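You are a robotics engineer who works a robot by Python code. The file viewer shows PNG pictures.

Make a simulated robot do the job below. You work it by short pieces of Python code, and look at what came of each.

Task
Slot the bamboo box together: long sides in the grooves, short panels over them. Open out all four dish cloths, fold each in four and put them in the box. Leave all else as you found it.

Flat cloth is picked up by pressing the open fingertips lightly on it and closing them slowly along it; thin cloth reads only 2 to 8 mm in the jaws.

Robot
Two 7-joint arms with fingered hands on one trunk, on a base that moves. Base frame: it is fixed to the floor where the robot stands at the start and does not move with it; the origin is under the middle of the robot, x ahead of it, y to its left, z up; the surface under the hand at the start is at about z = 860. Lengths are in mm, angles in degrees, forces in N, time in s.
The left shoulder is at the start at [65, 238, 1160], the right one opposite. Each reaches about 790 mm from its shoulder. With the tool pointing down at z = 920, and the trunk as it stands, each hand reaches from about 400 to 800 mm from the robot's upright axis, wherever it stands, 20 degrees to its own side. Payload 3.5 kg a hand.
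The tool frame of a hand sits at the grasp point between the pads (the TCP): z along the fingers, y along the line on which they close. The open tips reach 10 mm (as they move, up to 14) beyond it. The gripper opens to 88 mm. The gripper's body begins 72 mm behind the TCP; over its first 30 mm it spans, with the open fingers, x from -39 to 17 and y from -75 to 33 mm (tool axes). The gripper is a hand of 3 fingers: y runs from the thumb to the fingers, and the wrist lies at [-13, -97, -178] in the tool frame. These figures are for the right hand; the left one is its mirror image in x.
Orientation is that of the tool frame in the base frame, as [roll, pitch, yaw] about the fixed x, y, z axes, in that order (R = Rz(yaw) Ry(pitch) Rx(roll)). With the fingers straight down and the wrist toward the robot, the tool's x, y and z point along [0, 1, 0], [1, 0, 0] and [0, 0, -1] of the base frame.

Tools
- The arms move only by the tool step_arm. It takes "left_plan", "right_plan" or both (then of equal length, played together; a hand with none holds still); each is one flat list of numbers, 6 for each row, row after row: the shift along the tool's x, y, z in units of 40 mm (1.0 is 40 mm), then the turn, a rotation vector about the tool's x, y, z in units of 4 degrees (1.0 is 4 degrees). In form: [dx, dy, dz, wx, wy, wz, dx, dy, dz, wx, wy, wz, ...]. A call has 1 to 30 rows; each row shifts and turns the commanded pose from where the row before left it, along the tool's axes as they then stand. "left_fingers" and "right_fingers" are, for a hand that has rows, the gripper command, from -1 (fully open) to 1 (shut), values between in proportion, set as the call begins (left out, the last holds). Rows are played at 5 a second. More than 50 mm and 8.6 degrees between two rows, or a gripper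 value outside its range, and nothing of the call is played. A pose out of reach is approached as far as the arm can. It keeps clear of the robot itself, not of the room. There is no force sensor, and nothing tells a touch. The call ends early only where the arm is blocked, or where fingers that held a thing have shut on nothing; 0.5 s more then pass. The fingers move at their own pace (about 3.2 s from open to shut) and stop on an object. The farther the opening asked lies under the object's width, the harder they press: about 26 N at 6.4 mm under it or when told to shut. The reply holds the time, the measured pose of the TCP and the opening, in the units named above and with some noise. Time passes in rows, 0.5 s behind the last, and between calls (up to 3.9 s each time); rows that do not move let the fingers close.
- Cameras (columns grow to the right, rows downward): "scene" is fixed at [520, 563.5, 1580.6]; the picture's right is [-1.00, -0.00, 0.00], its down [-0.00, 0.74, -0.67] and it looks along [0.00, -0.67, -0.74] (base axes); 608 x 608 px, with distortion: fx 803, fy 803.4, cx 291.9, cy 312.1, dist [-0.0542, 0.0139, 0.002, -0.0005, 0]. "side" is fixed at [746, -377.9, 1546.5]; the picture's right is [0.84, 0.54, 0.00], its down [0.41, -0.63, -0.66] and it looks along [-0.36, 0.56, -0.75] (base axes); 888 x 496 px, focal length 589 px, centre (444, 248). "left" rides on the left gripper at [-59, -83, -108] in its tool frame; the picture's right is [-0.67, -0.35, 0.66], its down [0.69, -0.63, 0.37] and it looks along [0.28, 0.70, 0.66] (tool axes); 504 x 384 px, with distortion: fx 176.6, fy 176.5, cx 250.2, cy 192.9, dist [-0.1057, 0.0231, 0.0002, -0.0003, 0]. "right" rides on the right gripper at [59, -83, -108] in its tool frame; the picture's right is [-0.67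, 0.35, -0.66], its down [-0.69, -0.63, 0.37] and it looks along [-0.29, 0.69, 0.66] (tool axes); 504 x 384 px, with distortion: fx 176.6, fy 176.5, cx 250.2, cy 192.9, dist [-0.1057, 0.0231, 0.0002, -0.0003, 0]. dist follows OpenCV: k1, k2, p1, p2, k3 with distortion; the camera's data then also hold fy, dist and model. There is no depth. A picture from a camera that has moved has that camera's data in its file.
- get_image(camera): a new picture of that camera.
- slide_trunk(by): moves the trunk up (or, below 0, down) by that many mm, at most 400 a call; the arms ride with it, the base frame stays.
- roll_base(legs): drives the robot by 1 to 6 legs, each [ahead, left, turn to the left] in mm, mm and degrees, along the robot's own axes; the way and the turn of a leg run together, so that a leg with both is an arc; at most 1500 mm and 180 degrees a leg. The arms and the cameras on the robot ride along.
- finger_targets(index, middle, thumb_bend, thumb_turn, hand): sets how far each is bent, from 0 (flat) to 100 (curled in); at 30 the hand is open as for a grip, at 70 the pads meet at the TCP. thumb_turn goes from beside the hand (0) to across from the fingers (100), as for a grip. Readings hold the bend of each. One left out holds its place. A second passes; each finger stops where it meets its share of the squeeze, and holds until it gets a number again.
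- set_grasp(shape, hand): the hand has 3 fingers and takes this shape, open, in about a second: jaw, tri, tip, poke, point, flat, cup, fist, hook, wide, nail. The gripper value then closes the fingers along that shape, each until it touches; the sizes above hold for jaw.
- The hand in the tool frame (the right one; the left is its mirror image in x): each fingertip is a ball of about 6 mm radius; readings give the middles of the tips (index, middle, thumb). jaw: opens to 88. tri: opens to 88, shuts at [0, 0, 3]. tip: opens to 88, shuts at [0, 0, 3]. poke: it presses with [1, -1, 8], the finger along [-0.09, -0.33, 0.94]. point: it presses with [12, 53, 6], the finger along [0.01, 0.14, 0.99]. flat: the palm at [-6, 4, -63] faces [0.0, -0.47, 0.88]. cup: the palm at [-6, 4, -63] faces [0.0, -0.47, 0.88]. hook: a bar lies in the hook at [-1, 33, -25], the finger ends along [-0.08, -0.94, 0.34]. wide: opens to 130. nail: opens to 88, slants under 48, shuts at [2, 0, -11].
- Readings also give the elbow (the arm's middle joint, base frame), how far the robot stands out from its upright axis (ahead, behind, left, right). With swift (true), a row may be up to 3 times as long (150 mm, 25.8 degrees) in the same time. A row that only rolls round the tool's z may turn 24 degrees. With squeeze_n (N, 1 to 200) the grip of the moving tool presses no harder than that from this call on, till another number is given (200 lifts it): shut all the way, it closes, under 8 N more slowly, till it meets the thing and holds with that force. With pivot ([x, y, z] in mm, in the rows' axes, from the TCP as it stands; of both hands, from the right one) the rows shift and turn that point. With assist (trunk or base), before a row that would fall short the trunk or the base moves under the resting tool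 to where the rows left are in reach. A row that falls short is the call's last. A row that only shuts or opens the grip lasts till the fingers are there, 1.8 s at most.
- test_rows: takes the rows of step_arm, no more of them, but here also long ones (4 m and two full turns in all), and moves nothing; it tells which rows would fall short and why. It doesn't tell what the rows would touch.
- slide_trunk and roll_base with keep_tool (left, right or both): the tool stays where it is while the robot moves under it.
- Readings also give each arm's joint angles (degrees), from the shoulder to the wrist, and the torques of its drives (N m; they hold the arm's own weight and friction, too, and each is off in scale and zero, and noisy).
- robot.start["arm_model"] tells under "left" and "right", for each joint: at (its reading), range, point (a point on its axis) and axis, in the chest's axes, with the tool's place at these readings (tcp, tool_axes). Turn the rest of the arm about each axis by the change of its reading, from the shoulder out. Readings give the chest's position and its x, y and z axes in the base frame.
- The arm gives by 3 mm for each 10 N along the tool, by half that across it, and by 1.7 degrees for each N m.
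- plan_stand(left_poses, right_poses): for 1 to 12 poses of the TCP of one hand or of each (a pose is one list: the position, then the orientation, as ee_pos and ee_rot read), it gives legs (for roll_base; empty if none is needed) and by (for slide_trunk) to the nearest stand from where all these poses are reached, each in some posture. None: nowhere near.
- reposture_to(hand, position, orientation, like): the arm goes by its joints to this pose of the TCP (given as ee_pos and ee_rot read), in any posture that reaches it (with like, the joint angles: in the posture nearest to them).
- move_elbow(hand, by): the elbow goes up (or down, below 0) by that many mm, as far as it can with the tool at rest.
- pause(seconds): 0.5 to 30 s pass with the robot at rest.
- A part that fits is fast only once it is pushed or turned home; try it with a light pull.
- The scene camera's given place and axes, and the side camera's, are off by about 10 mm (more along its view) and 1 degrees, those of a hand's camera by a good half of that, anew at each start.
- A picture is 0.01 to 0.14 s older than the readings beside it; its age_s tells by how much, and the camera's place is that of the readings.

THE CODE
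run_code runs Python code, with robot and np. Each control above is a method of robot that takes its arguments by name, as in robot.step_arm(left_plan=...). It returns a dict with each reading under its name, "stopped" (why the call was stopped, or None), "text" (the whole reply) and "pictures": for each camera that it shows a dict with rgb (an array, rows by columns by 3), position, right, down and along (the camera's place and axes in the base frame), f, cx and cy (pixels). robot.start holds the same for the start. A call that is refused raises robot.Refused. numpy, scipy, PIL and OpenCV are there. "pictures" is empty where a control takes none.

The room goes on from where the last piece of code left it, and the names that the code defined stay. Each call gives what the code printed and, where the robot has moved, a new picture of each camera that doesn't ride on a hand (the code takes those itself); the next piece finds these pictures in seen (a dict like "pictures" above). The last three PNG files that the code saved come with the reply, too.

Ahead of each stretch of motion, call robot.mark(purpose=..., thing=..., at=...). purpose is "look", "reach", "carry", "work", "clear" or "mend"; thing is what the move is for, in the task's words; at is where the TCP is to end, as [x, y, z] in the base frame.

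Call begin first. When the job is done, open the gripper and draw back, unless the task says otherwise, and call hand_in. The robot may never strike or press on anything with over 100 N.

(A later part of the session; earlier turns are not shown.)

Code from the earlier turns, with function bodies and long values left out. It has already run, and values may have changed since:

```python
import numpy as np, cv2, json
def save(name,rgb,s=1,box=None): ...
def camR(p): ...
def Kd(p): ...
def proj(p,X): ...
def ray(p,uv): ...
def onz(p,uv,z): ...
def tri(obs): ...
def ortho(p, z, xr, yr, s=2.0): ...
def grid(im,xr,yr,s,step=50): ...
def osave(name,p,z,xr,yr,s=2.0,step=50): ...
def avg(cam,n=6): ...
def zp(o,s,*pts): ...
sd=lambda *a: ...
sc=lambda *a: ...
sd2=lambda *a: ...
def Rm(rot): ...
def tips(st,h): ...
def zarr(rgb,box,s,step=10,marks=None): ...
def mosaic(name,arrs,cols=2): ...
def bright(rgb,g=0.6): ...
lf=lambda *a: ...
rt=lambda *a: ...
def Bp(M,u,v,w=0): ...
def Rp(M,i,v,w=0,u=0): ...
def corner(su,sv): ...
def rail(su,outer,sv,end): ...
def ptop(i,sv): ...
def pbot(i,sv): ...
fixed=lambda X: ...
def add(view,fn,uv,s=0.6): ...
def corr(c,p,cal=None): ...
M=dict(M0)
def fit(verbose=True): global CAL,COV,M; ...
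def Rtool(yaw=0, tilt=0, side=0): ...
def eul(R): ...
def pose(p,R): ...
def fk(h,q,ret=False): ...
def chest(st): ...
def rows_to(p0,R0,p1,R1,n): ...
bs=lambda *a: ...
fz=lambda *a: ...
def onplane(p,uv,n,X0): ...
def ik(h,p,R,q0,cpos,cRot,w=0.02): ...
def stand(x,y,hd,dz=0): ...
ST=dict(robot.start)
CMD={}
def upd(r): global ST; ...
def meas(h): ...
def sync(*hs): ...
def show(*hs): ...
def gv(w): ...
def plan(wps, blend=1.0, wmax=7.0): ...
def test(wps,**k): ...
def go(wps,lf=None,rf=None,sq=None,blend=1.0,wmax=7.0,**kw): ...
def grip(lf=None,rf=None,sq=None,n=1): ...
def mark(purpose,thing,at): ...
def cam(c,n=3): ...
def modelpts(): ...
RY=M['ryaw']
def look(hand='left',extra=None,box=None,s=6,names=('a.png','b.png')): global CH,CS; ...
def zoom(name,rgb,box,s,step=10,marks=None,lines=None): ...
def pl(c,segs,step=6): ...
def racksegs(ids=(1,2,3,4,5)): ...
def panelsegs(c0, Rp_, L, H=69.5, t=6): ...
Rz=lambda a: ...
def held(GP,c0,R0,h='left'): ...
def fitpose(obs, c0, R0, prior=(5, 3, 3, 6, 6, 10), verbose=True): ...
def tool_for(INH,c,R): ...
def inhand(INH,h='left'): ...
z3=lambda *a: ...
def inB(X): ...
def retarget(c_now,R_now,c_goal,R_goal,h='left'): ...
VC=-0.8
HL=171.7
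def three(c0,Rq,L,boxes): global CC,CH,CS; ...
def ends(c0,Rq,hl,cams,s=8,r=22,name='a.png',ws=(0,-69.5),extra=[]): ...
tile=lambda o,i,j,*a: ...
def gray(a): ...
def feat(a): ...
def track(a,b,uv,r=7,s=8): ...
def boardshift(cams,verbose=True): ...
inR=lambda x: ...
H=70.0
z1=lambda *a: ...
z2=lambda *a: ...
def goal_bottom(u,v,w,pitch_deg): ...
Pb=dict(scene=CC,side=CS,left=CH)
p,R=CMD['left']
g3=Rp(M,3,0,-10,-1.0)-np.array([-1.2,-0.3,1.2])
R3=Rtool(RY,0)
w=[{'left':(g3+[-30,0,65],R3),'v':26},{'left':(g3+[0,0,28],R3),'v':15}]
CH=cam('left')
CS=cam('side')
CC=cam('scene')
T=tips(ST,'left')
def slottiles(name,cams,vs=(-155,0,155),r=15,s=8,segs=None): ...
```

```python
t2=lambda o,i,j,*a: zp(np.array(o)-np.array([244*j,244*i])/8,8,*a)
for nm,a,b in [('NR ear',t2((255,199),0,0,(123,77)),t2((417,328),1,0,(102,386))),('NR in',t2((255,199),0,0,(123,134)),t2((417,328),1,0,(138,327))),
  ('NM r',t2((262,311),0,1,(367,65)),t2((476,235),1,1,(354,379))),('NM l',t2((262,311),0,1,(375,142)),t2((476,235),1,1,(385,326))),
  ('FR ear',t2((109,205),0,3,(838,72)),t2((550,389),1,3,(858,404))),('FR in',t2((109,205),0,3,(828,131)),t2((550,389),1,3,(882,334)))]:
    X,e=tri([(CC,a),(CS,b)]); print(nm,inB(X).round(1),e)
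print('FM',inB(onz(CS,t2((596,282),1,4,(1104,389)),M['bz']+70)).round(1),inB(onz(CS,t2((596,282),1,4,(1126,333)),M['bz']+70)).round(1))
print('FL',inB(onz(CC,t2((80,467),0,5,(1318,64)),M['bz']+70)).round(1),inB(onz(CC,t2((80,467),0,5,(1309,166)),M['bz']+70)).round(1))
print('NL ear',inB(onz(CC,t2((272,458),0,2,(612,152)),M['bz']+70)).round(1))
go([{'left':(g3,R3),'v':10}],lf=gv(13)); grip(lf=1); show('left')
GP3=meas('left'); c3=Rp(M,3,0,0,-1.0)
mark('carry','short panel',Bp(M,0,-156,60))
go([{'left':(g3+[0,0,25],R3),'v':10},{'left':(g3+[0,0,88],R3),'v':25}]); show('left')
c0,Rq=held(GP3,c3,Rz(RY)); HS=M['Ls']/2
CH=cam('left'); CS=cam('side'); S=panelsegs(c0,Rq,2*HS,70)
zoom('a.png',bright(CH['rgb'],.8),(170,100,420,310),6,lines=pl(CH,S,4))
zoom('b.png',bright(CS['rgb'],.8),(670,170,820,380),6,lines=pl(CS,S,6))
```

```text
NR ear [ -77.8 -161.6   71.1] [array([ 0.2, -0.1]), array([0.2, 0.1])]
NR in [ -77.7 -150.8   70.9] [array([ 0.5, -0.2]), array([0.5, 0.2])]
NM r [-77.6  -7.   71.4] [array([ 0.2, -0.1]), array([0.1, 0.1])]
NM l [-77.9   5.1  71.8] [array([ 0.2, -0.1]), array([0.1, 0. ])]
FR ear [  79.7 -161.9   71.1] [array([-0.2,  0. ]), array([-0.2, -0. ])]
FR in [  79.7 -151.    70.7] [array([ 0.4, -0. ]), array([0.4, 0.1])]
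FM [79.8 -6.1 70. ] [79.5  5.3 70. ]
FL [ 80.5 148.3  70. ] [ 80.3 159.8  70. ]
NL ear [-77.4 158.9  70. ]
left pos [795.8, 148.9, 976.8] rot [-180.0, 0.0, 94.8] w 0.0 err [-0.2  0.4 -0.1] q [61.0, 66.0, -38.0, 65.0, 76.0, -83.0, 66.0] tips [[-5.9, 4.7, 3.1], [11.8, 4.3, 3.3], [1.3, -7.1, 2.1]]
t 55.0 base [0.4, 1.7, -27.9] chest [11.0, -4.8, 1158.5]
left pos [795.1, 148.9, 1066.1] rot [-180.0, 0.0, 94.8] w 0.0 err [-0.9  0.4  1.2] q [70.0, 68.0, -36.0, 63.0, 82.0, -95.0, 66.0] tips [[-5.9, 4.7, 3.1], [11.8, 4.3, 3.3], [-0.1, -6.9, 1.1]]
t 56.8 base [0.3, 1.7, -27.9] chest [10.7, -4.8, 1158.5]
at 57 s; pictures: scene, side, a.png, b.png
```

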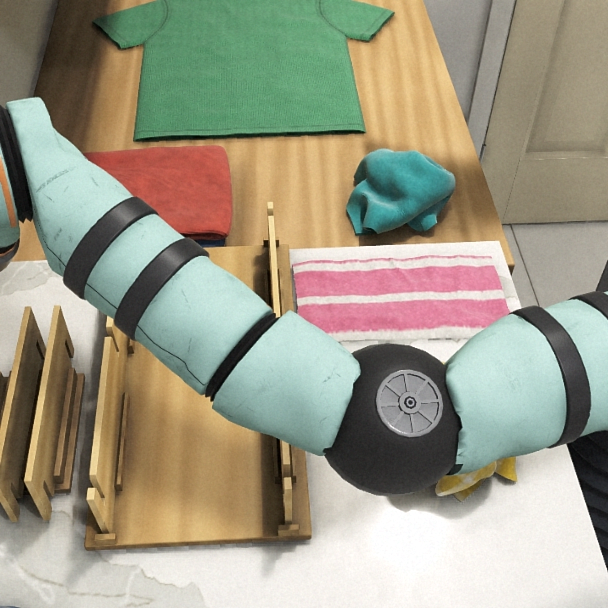

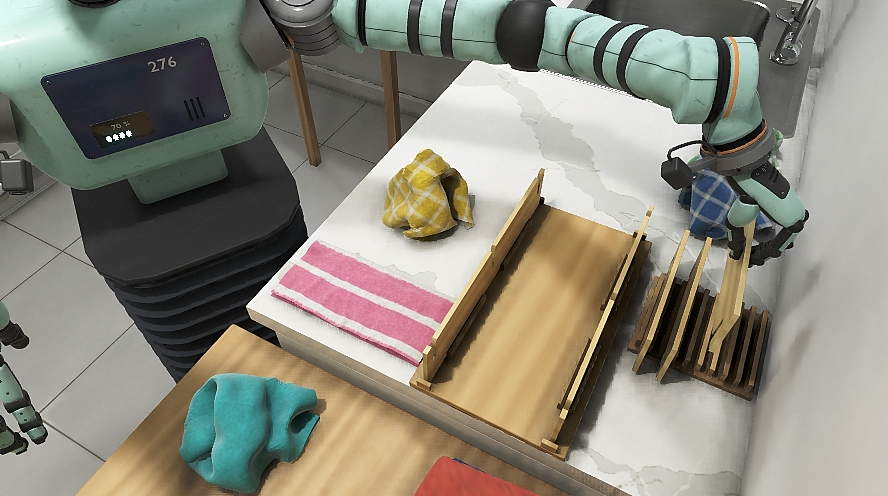

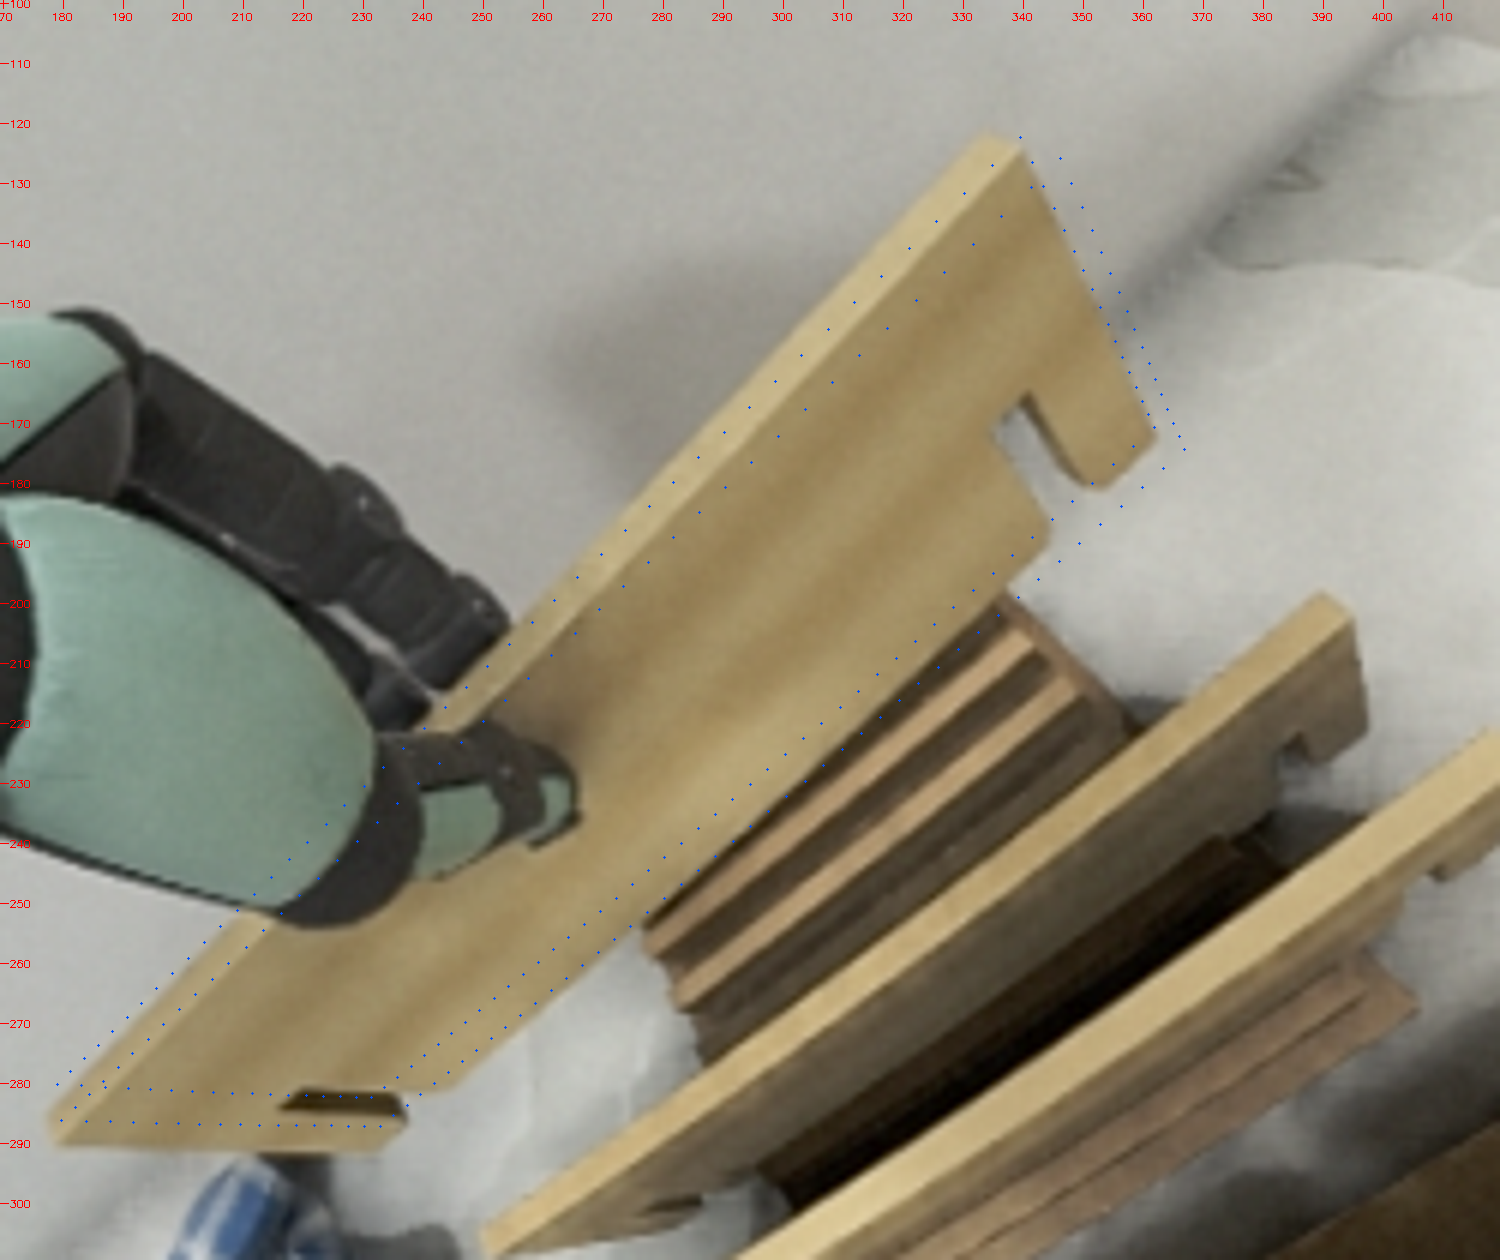

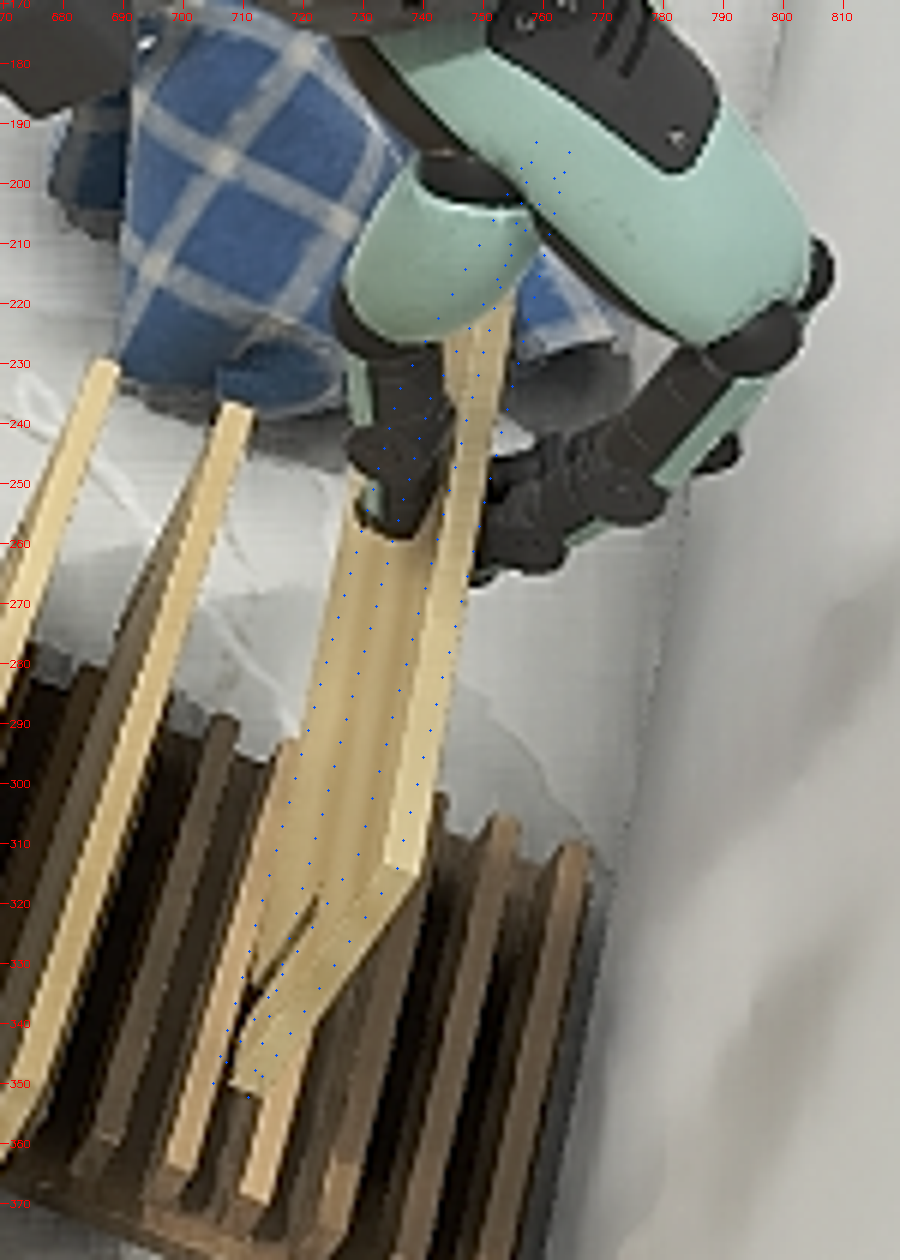

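```python
z2=lambda *a: zp((170,100),6,*a); z1=lambda *a: zp((670,170),6,*a)
obs=[(CH,(3,-HS,0),z2((985,132))),(CH,(-3,-HS,0),z2((1023,151))),(CH,(-3,-HS,-H),z2((1157,438))),(CH,(-3,HS,0),z2((53,1146))),(CH,(-3,HS,-H),z2((380,1151))),
 (CS,(0,-HS,0),z1((402,871))),(CS,(0,-HS,-H),z1((246,1091)))]
c1,R1=fitpose(obs,c0,Rq)
pL,RL=meas('left'); INH=(RL.T@(c1-pL),RL.T@R1); print(INH[0].round(1),eul(INH[1]))
RS=Rz(M['byaw']-90)
def hover_short(v,w=84):
    tp,tR=tool_for(INH,Bp(M,0.5,v,H+w),RS); return tp-np.array([-1.0,0,1.2]),tR
tp,tR=hover_short(-156.3); print(tp,eul(tR))
p,R=CMD['left']
w=[{'left':(tp+[0,0,14],tR),'v':35},{'left':(tp,tR),'v':12}]
if test(w+[{'left':(tp+[0,0,-95],tR)}]):
    go(w); show('left')
    c0,Rq=inhand(INH)
    CH=cam('left'); CS=cam('side'); CC=cam('scene')
    ends(c0,Rq,HS,[CC,CS,CH],ws=(0,-70))
```

```text
delta [0.28 0.95 0.59 0.4  0.72 2.43] sd [0.35 0.28 0.34 0.22 0.44 0.19]
[[0.1, 0.1], [0.4, -0.2], [0.5, 0.9], [0.2, -0.1], [-0.2, 0.1], [0.7, -0.6], [1.0, 0.2]]
c [ 794.3  149.2 1077.9] eul [0.41 0.71 7.31]
[  0.3  -0.7 -11.8] [-179.58763305   -0.7083179    87.49022459]
[ 622.26851825  -79.51866473 1060.36547493] [179.27430512   0.38095511   2.044577  ]
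18 rows: every row is in reach
left pos [620.5, -79.2, 1060.8] rot [179.2, 0.5, 2.0] w 0.0 err [-1.8  0.3  0.4] q [69.0, 54.0, -29.0, 79.0, 121.0, -100.0, 4.0] tips [[-5.9, 5.1, 3.5], [7.4, 4.6, 4.1], [-2.1, -7.4, 1.9]]
t 60.9 base [0.3, 1.7, -27.9] chest [10.6, -5.3, 1158.5]
tiles (origin, scale 8) (np.int64(264), np.int64(127)) (np.int64(264), np.int64(180)) (np.int64(72), np.int64(134)) (np.int64(84), np.int64(187)) (np.int64(394), np.int64(268)) (np.int64(396), np.int64(307)) (np.int64(574), np.int64(347)) (np.int64(561), np.int64(383)) (np.int64(315), np.int64(101)) (np.int64(339), np.int64(150)) (np.int64(156), np.int64(265)) (np.int64(210), np.int64(267))
at 61 s; pictures: scene, side, a.png
```

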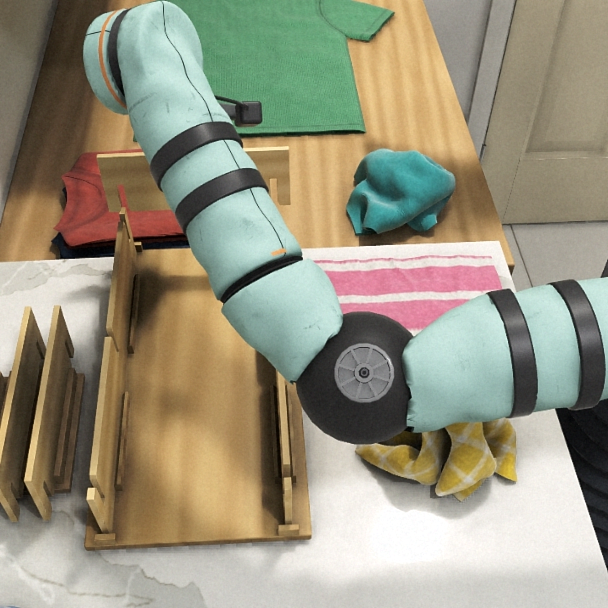

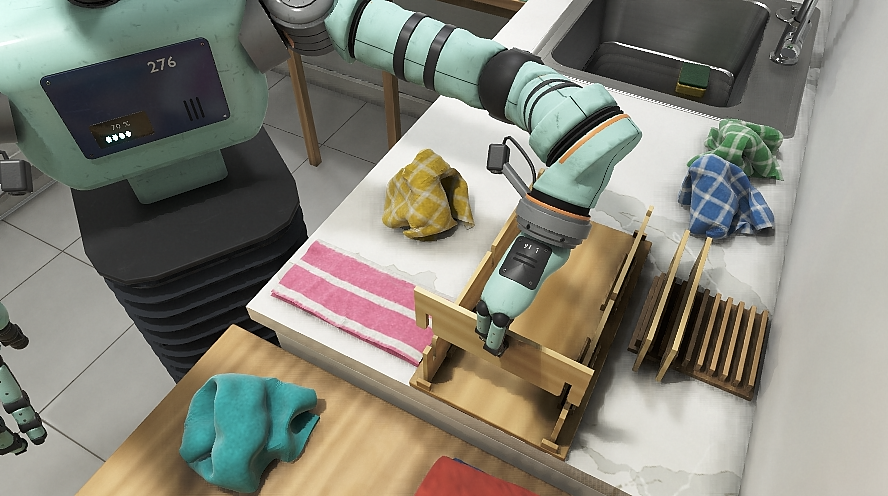

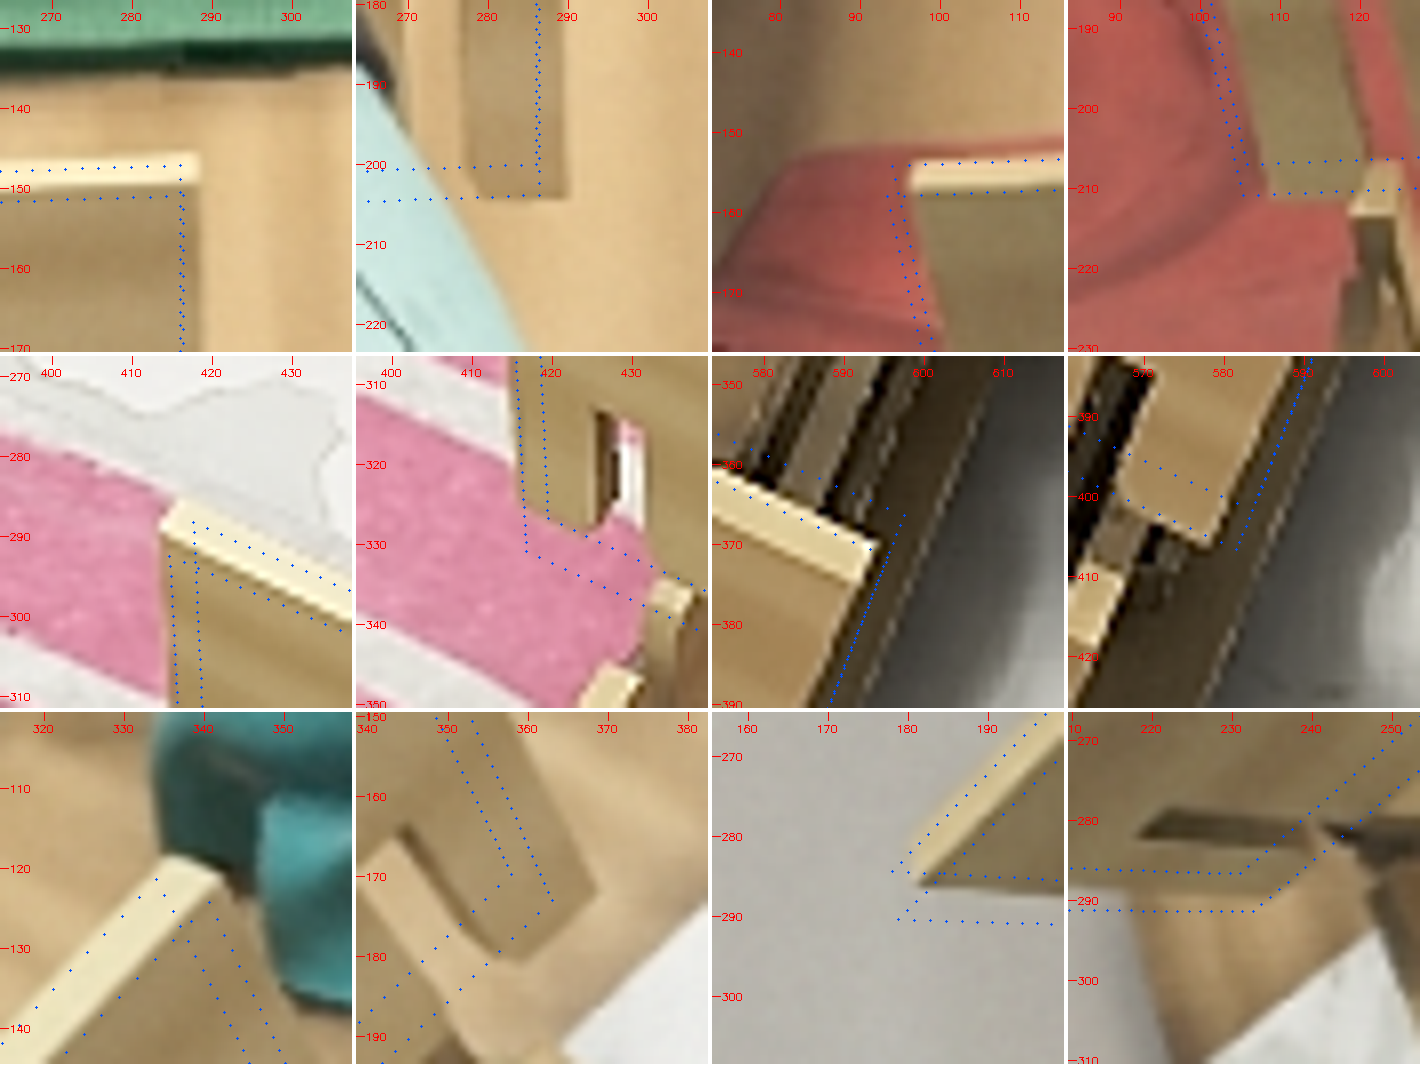

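```python
obs=[(CC,(0,-HS,0),tile((264,127),0,0,(200,168))),(CC,(-3,-HS,-H),tile((264,180),0,1,(567,199))),(CC,(0,HS,0),tile((72,134),0,2,(912,177))),(CC,(-3,HS,-H),tile((84,187),0,3,(1268,198))),
(CS,(0,-HS,0),tile((394,268),1,0,(172,511))),(CS,(3,-HS,-H),tile((396,307),1,1,(519,509))),(CS,(0,HS,0),tile((574,347),1,2,(870,565))),(CS,(3,HS,-H),tile((561,383),1,3,(1209,547))),
(CH,(3,-HS,0),tile((315,101),2,0,(167,854))),(CH,(-3,-HS,0),tile((315,101),2,0,(223,876))),(CH,(-3,-HS,-H),tile((339,150),2,1,(598,891))),(CH,(-3,HS,0),tile((156,265),2,2,(917,883)))]
c1,R1=fitpose(obs,c0,Rq)
def rep(c1,R1):
    for v in(-77.7,77.7): print('bottom',inB(c1+R1@[0,v,-H]).round(1),'top',inB(c1+R1@[0,v,0]).round(1))
rep(c1,R1)
```

```text
delta [ 1.17 -1.57  0.42 -1.34  2.4  -1.48] sd [0.28 0.21 0.27 0.15 0.37 0.15]
[[-0.7, 0.1], [-0.4, 0.4], [-0.4, -0.3], [0.3, 0.7], [0.4, 0.5], [0.3, 0.2], [-0.1, -0.2], [-0.3, 0.5], [0.5, -0.6], [-0.0, -0.6], [-0.0, -0.1], [-0.3, 0.2]]
c [ 619.4  -79.6 1073.1] eul [ -1.49   2.31 -87.  ]
bottom [ -81.2 -152.2   85.8] top [ -79.4 -155.   155.7]
bottom [  74.1 -156.2   81.7] top [  75.9 -159.1  151.6]
at 61 s; pictures: none, as the robot has not moved
```

```python
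VT=-156.3
t=retarget(c1,R1,Bp(M,0.5,VT,H+75),RS)
go([{'left':t,'v':5,'w':2}]); show('left')
c0,Rq=Bp(M,0.5,VT,H+75),RS
CH=cam('left'); CS=cam('side'); CC=cam('scene')
ends(c0,Rq,HS,[CC,CS,CH],ws=(0,-70))
```

```text
left pos [623.6, -78.7, 1051.7] rot [176.9, -1.1, 3.6] w 0.0 err [-1.2  0.3 -0. ] q [66.0, 54.0, -27.0, 82.0, 117.0, -96.0, 3.0] tips [[-5.9, 5.1, 3.5], [7.4, 4.6, 4.1], [-2.1, -7.4, 1.9]]
t 62.0 base [0.3, 1.7, -27.9] chest [10.5, -5.3, 1158.5]
tiles (origin, scale 8) (np.int64(263), np.int64(134)) (np.int64(263), np.int64(186)) (np.int64(73), np.int64(140)) (np.int64(84), np.int64(193)) (np.int64(395), np.int64(274)) (np.int64(397), np.int64(312)) (np.int64(573), np.int64(352)) (np.int64(560), np.int64(387)) (np.int64(318), np.int64(96)) (np.int64(345), np.int64(147)) (np.int64(158), np.int64(261)) (np.int64(213), np.int64(265))
at 62 s; pictures: scene, side, a.png
```

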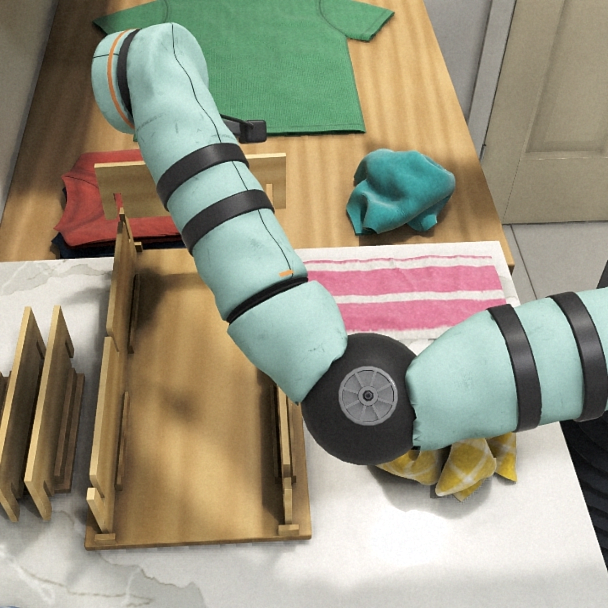

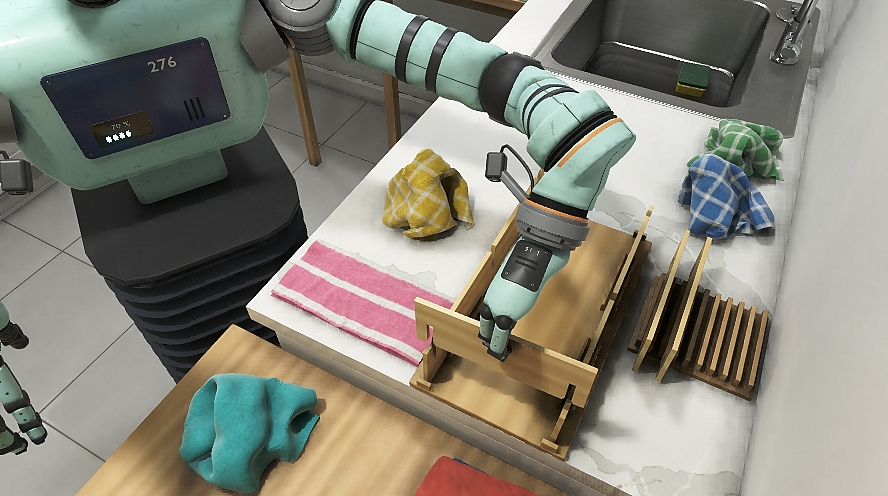

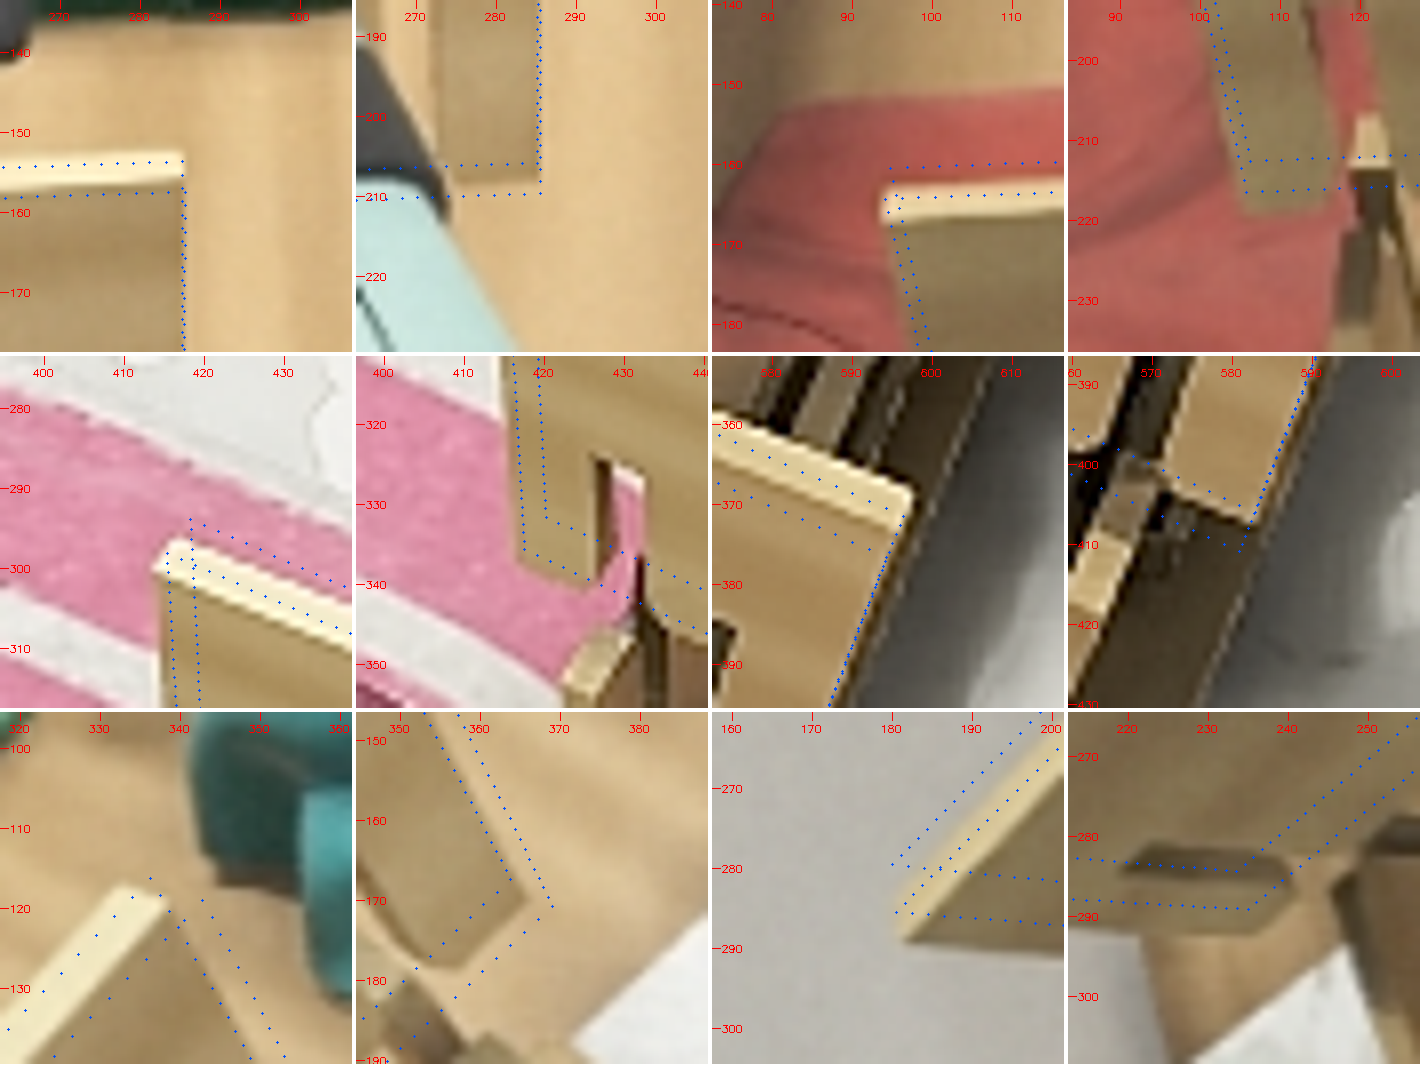

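```python
t=retarget(Bp(M,0.6,VT+0.3,H+75),Rz(1.2)@RS,Bp(M,0.5,VT,H+72),RS)
go([{'left':t,'v':3,'w':1},{'left':(t[0]+[0,0,-10],t[1]),'v':4},{'left':(t[0]+[0,0,-30],t[1]),'v':7}]); show('left')
c0,Rq=Bp(M,0.5,VT,H+42),RS
CH=cam('left'); CS=cam('side'); CC=cam('scene')
ends(c0,Rq,HS,[CC,CS,CH],ws=(0,-70))
```

```text
left pos [623.5, -79.2, 1019.7] rot [176.9, -1.0, 2.6] w 0.0 err [-1.2  0.1  1. ] q [62.0, 53.0, -26.0, 82.0, 115.0, -93.0, -1.0] tips [[-5.9, 5.1, 3.5], [6.6, 5.7, 2.5], [-2.1, -7.4, 1.9]]
t 63.9 base [0.4, 1.7, -27.9] chest [10.6, -5.2, 1158.6]
tiles (origin, scale 8) (np.int64(263), np.int64(159)) (np.int64(263), np.int64(209)) (np.int64(78), np.int64(166)) (np.int64(89), np.int64(216)) (np.int64(396), np.int64(293)) (np.int64(398), np.int64(328)) (np.int64(567), np.int64(369)) (np.int64(554), np.int64(401)) (np.int64(316), np.int64(97)) (np.int64(343), np.int64(148)) (np.int64(159), np.int64(263)) (np.int64(213), np.int64(267))
at 64 s; pictures: scene, side, a.png
```

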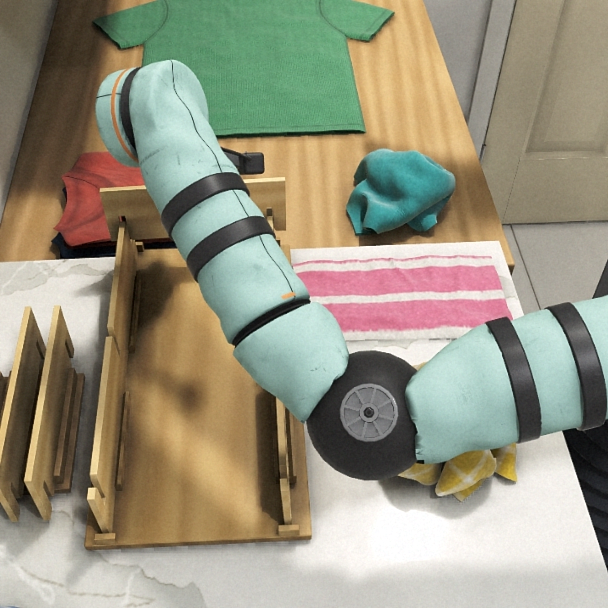

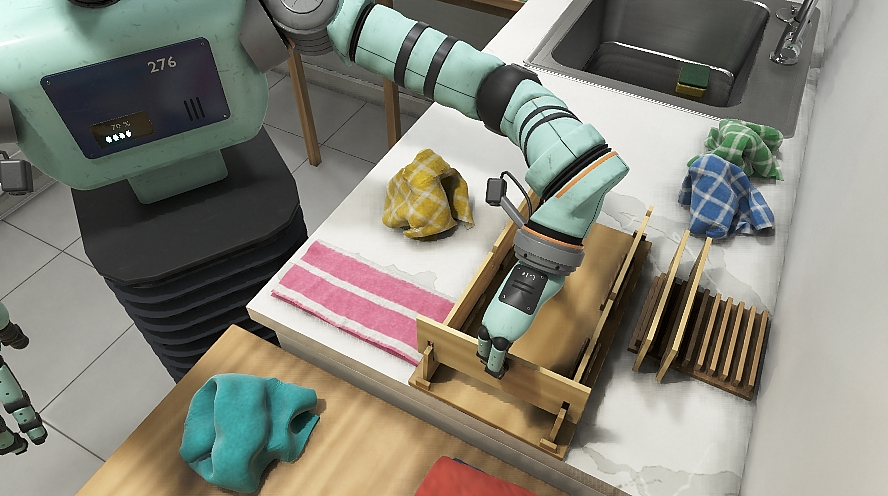

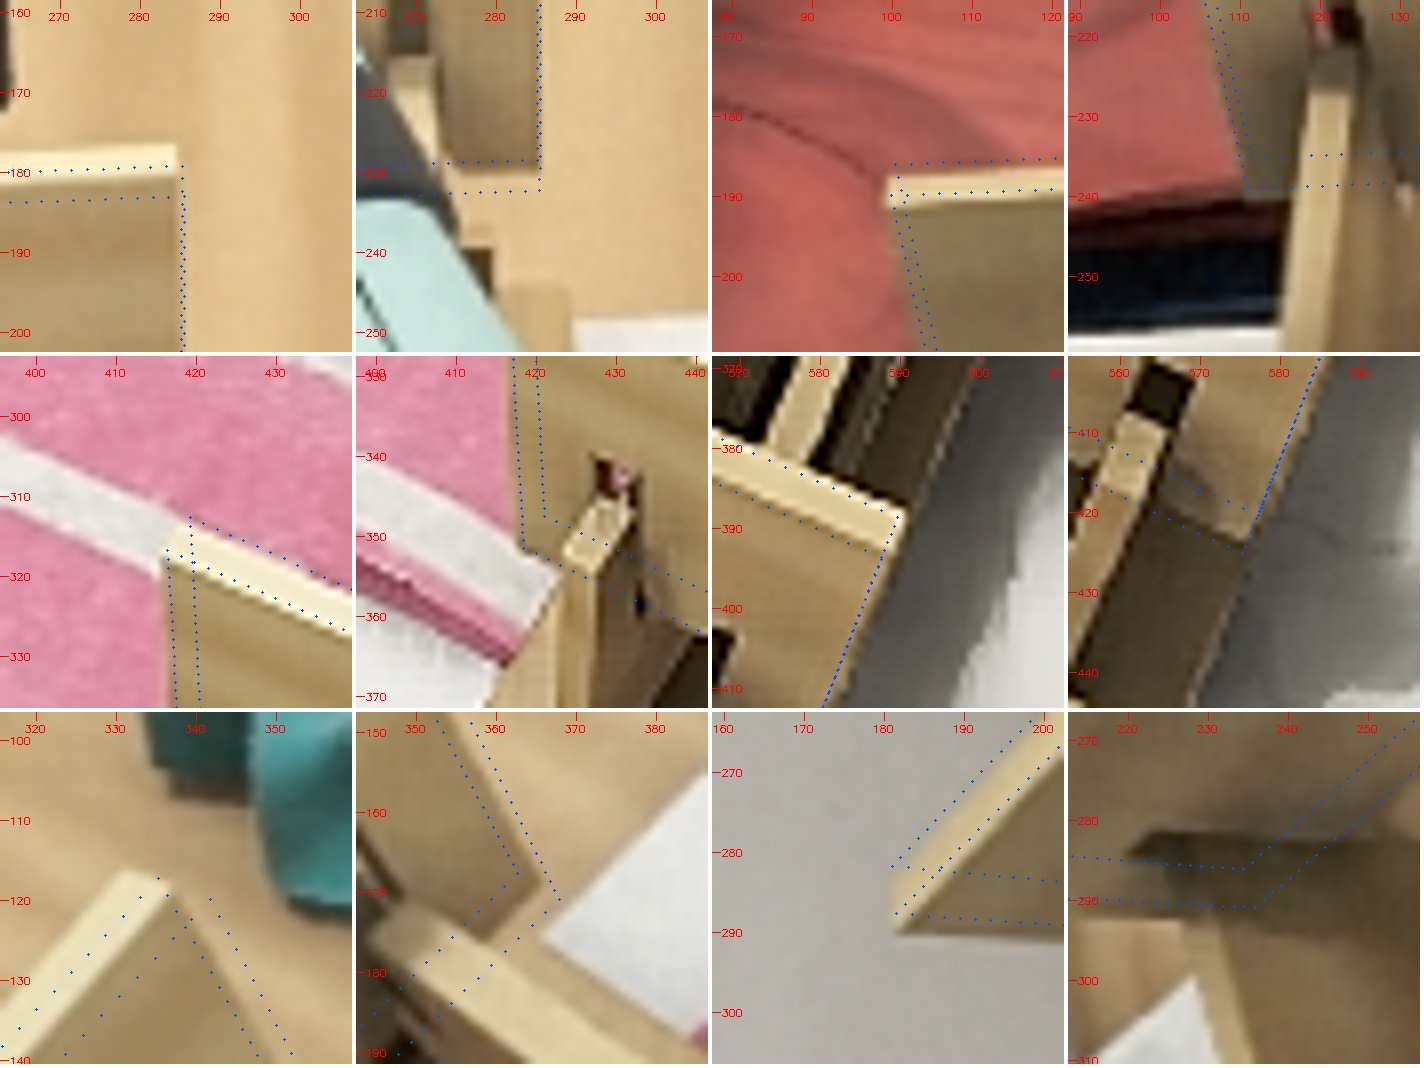

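```python
mark('work','short panel',Bp(M,0,VT,59))
t=retarget(Bp(M,0.9,VT-0.7,H+43),Rz(0.9)@RS,Bp(M,0.5,VT,H+39),RS)
go([{'left':t,'v':3,'w':1},{'left':(t[0]+[0,0,-15],t[1]),'v':3}]); show('left')
c0,Rq=Bp(M,0.5,VT,H+24),RS
CH=cam('left'); CS=cam('side'); CC=cam('scene')
ends(c0,Rq,HS,[CC,CS],ws=(0,-70))
```

```text
left pos [622.8, -78.8, 1002.2] rot [176.9, -1.2, 1.7] w 0.0 err [-1.5 -0.1  2.5] q [60.0, 52.0, -26.0, 82.0, 114.0, -92.0, -4.0] tips [[-5.9, 5.1, 3.5], [6.9, 5.5, 4.1], [-2.1, -7.4, 1.9]]
t 65.7 base [0.4, 1.7, -27.9] chest [9.8, -5.3, 1158.6]
tiles (origin, scale 8) (np.int64(263), np.int64(173)) (np.int64(263), np.int64(221)) (np.int64(81), np.int64(179)) (np.int64(92), np.int64(227)) (np.int64(396), np.int64(302)) (np.int64(398), np.int64(336)) (np.int64(563), np.int64(378)) (np.int64(551), np.int64(408))
at 66 s; pictures: scene, side, a.png
```

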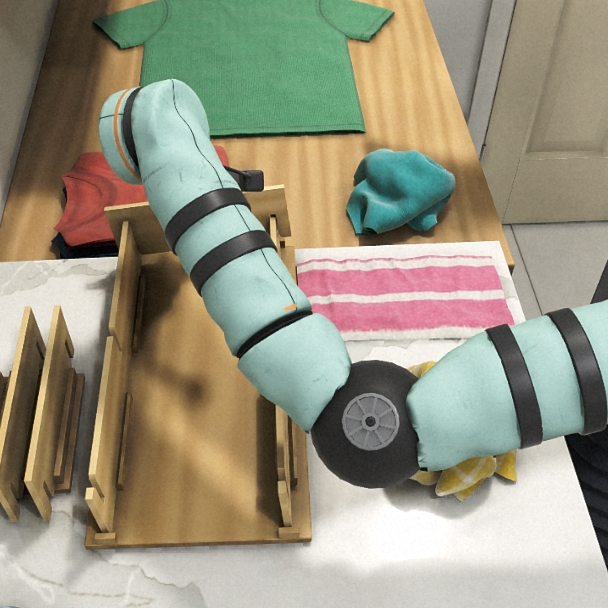

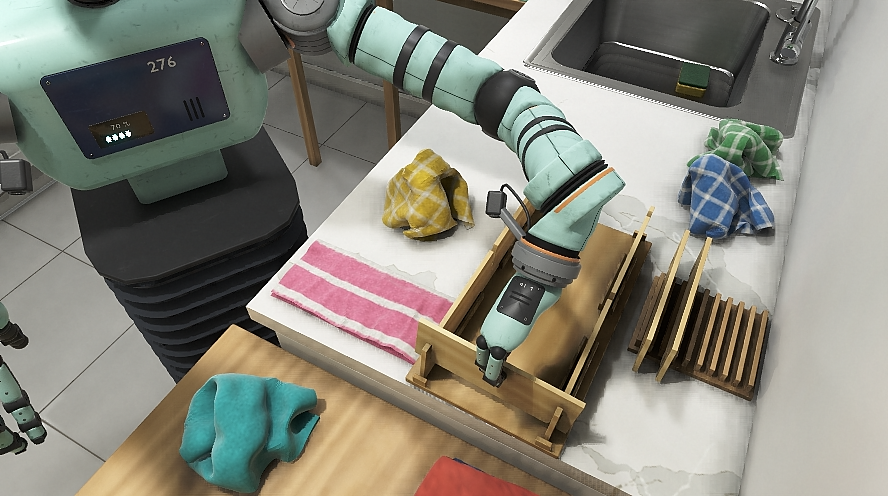

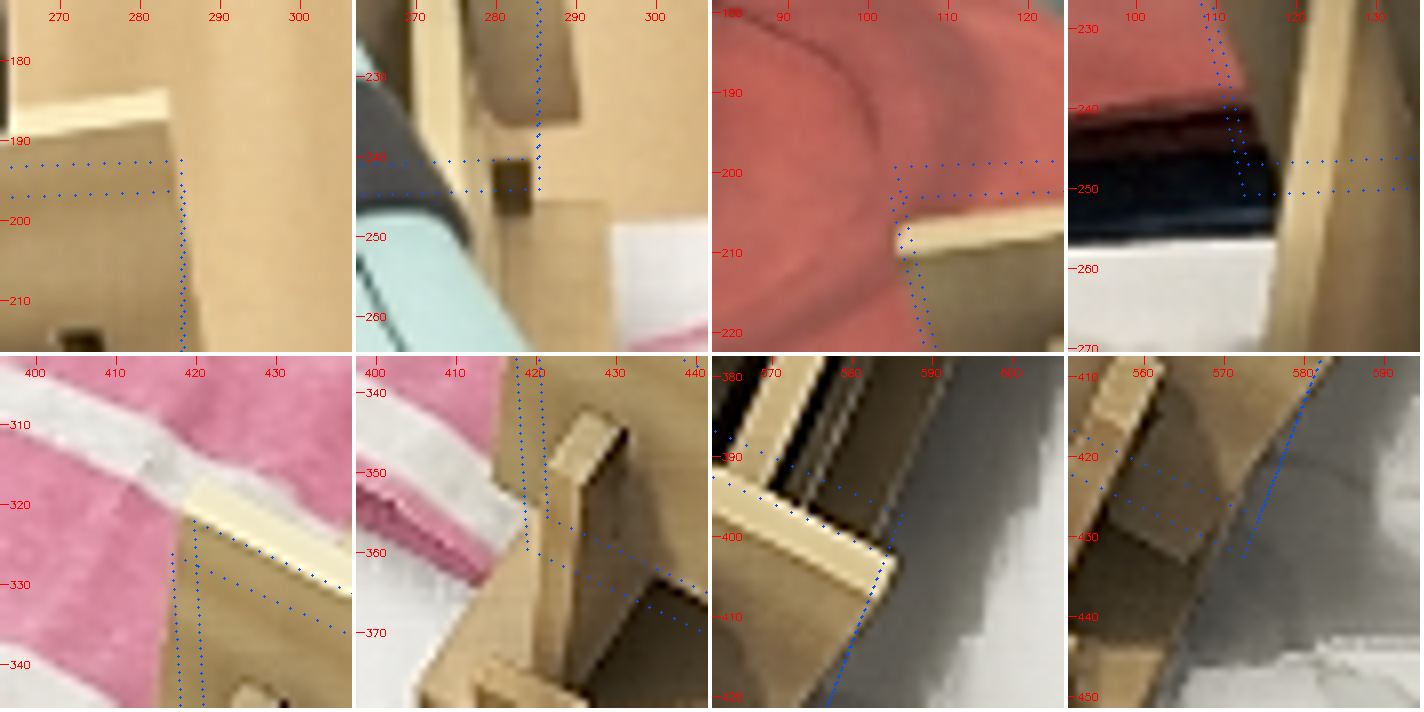

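```python
obs=[(CC,(0,-HS,0),tile((263,173),0,0,(168,103))),(CC,(-3,-HS,-H),tile((263,221),0,1,(580,122))),(CC,(0,HS,0),tile((81,179),0,2,(897,240))),
(CS,(0,-HS,0),tile((396,302),1,0,(191,491))),(CS,(0,HS,0),tile((563,378),1,2,(887,581))),(CS,(3,HS,-H),tile((551,408),1,3,(1188,562)))]
c1,R1=fitpose(obs,c0,Rq,prior=(5,5,5,10,6,6))
zoom('a.png',bright(CH['rgb'],.6),(170,90,440,330),5)
zoom('b.png',bright(CS['rgb'],.6),(395,300,610,475),7)
zoom('c.png',bright(CC['rgb'],.6),(70,170,330,570),3)
```

```text
delta [ 0.3   1.73  1.33 -6.69  0.41 -0.01] sd [0.43 0.3  0.45 0.26 0.64 0.24]
[[-0.4, -0.1], [0.3, 0.2], [0.1, -0.3], [0.5, 0.5], [0.1, -0.4], [-0.6, -0.0]]
c [ 623.4  -78.8 1014.7] eul [ -6.69   0.41 -85.48]
at 66 s; pictures: a.png, b.png, c.png
```

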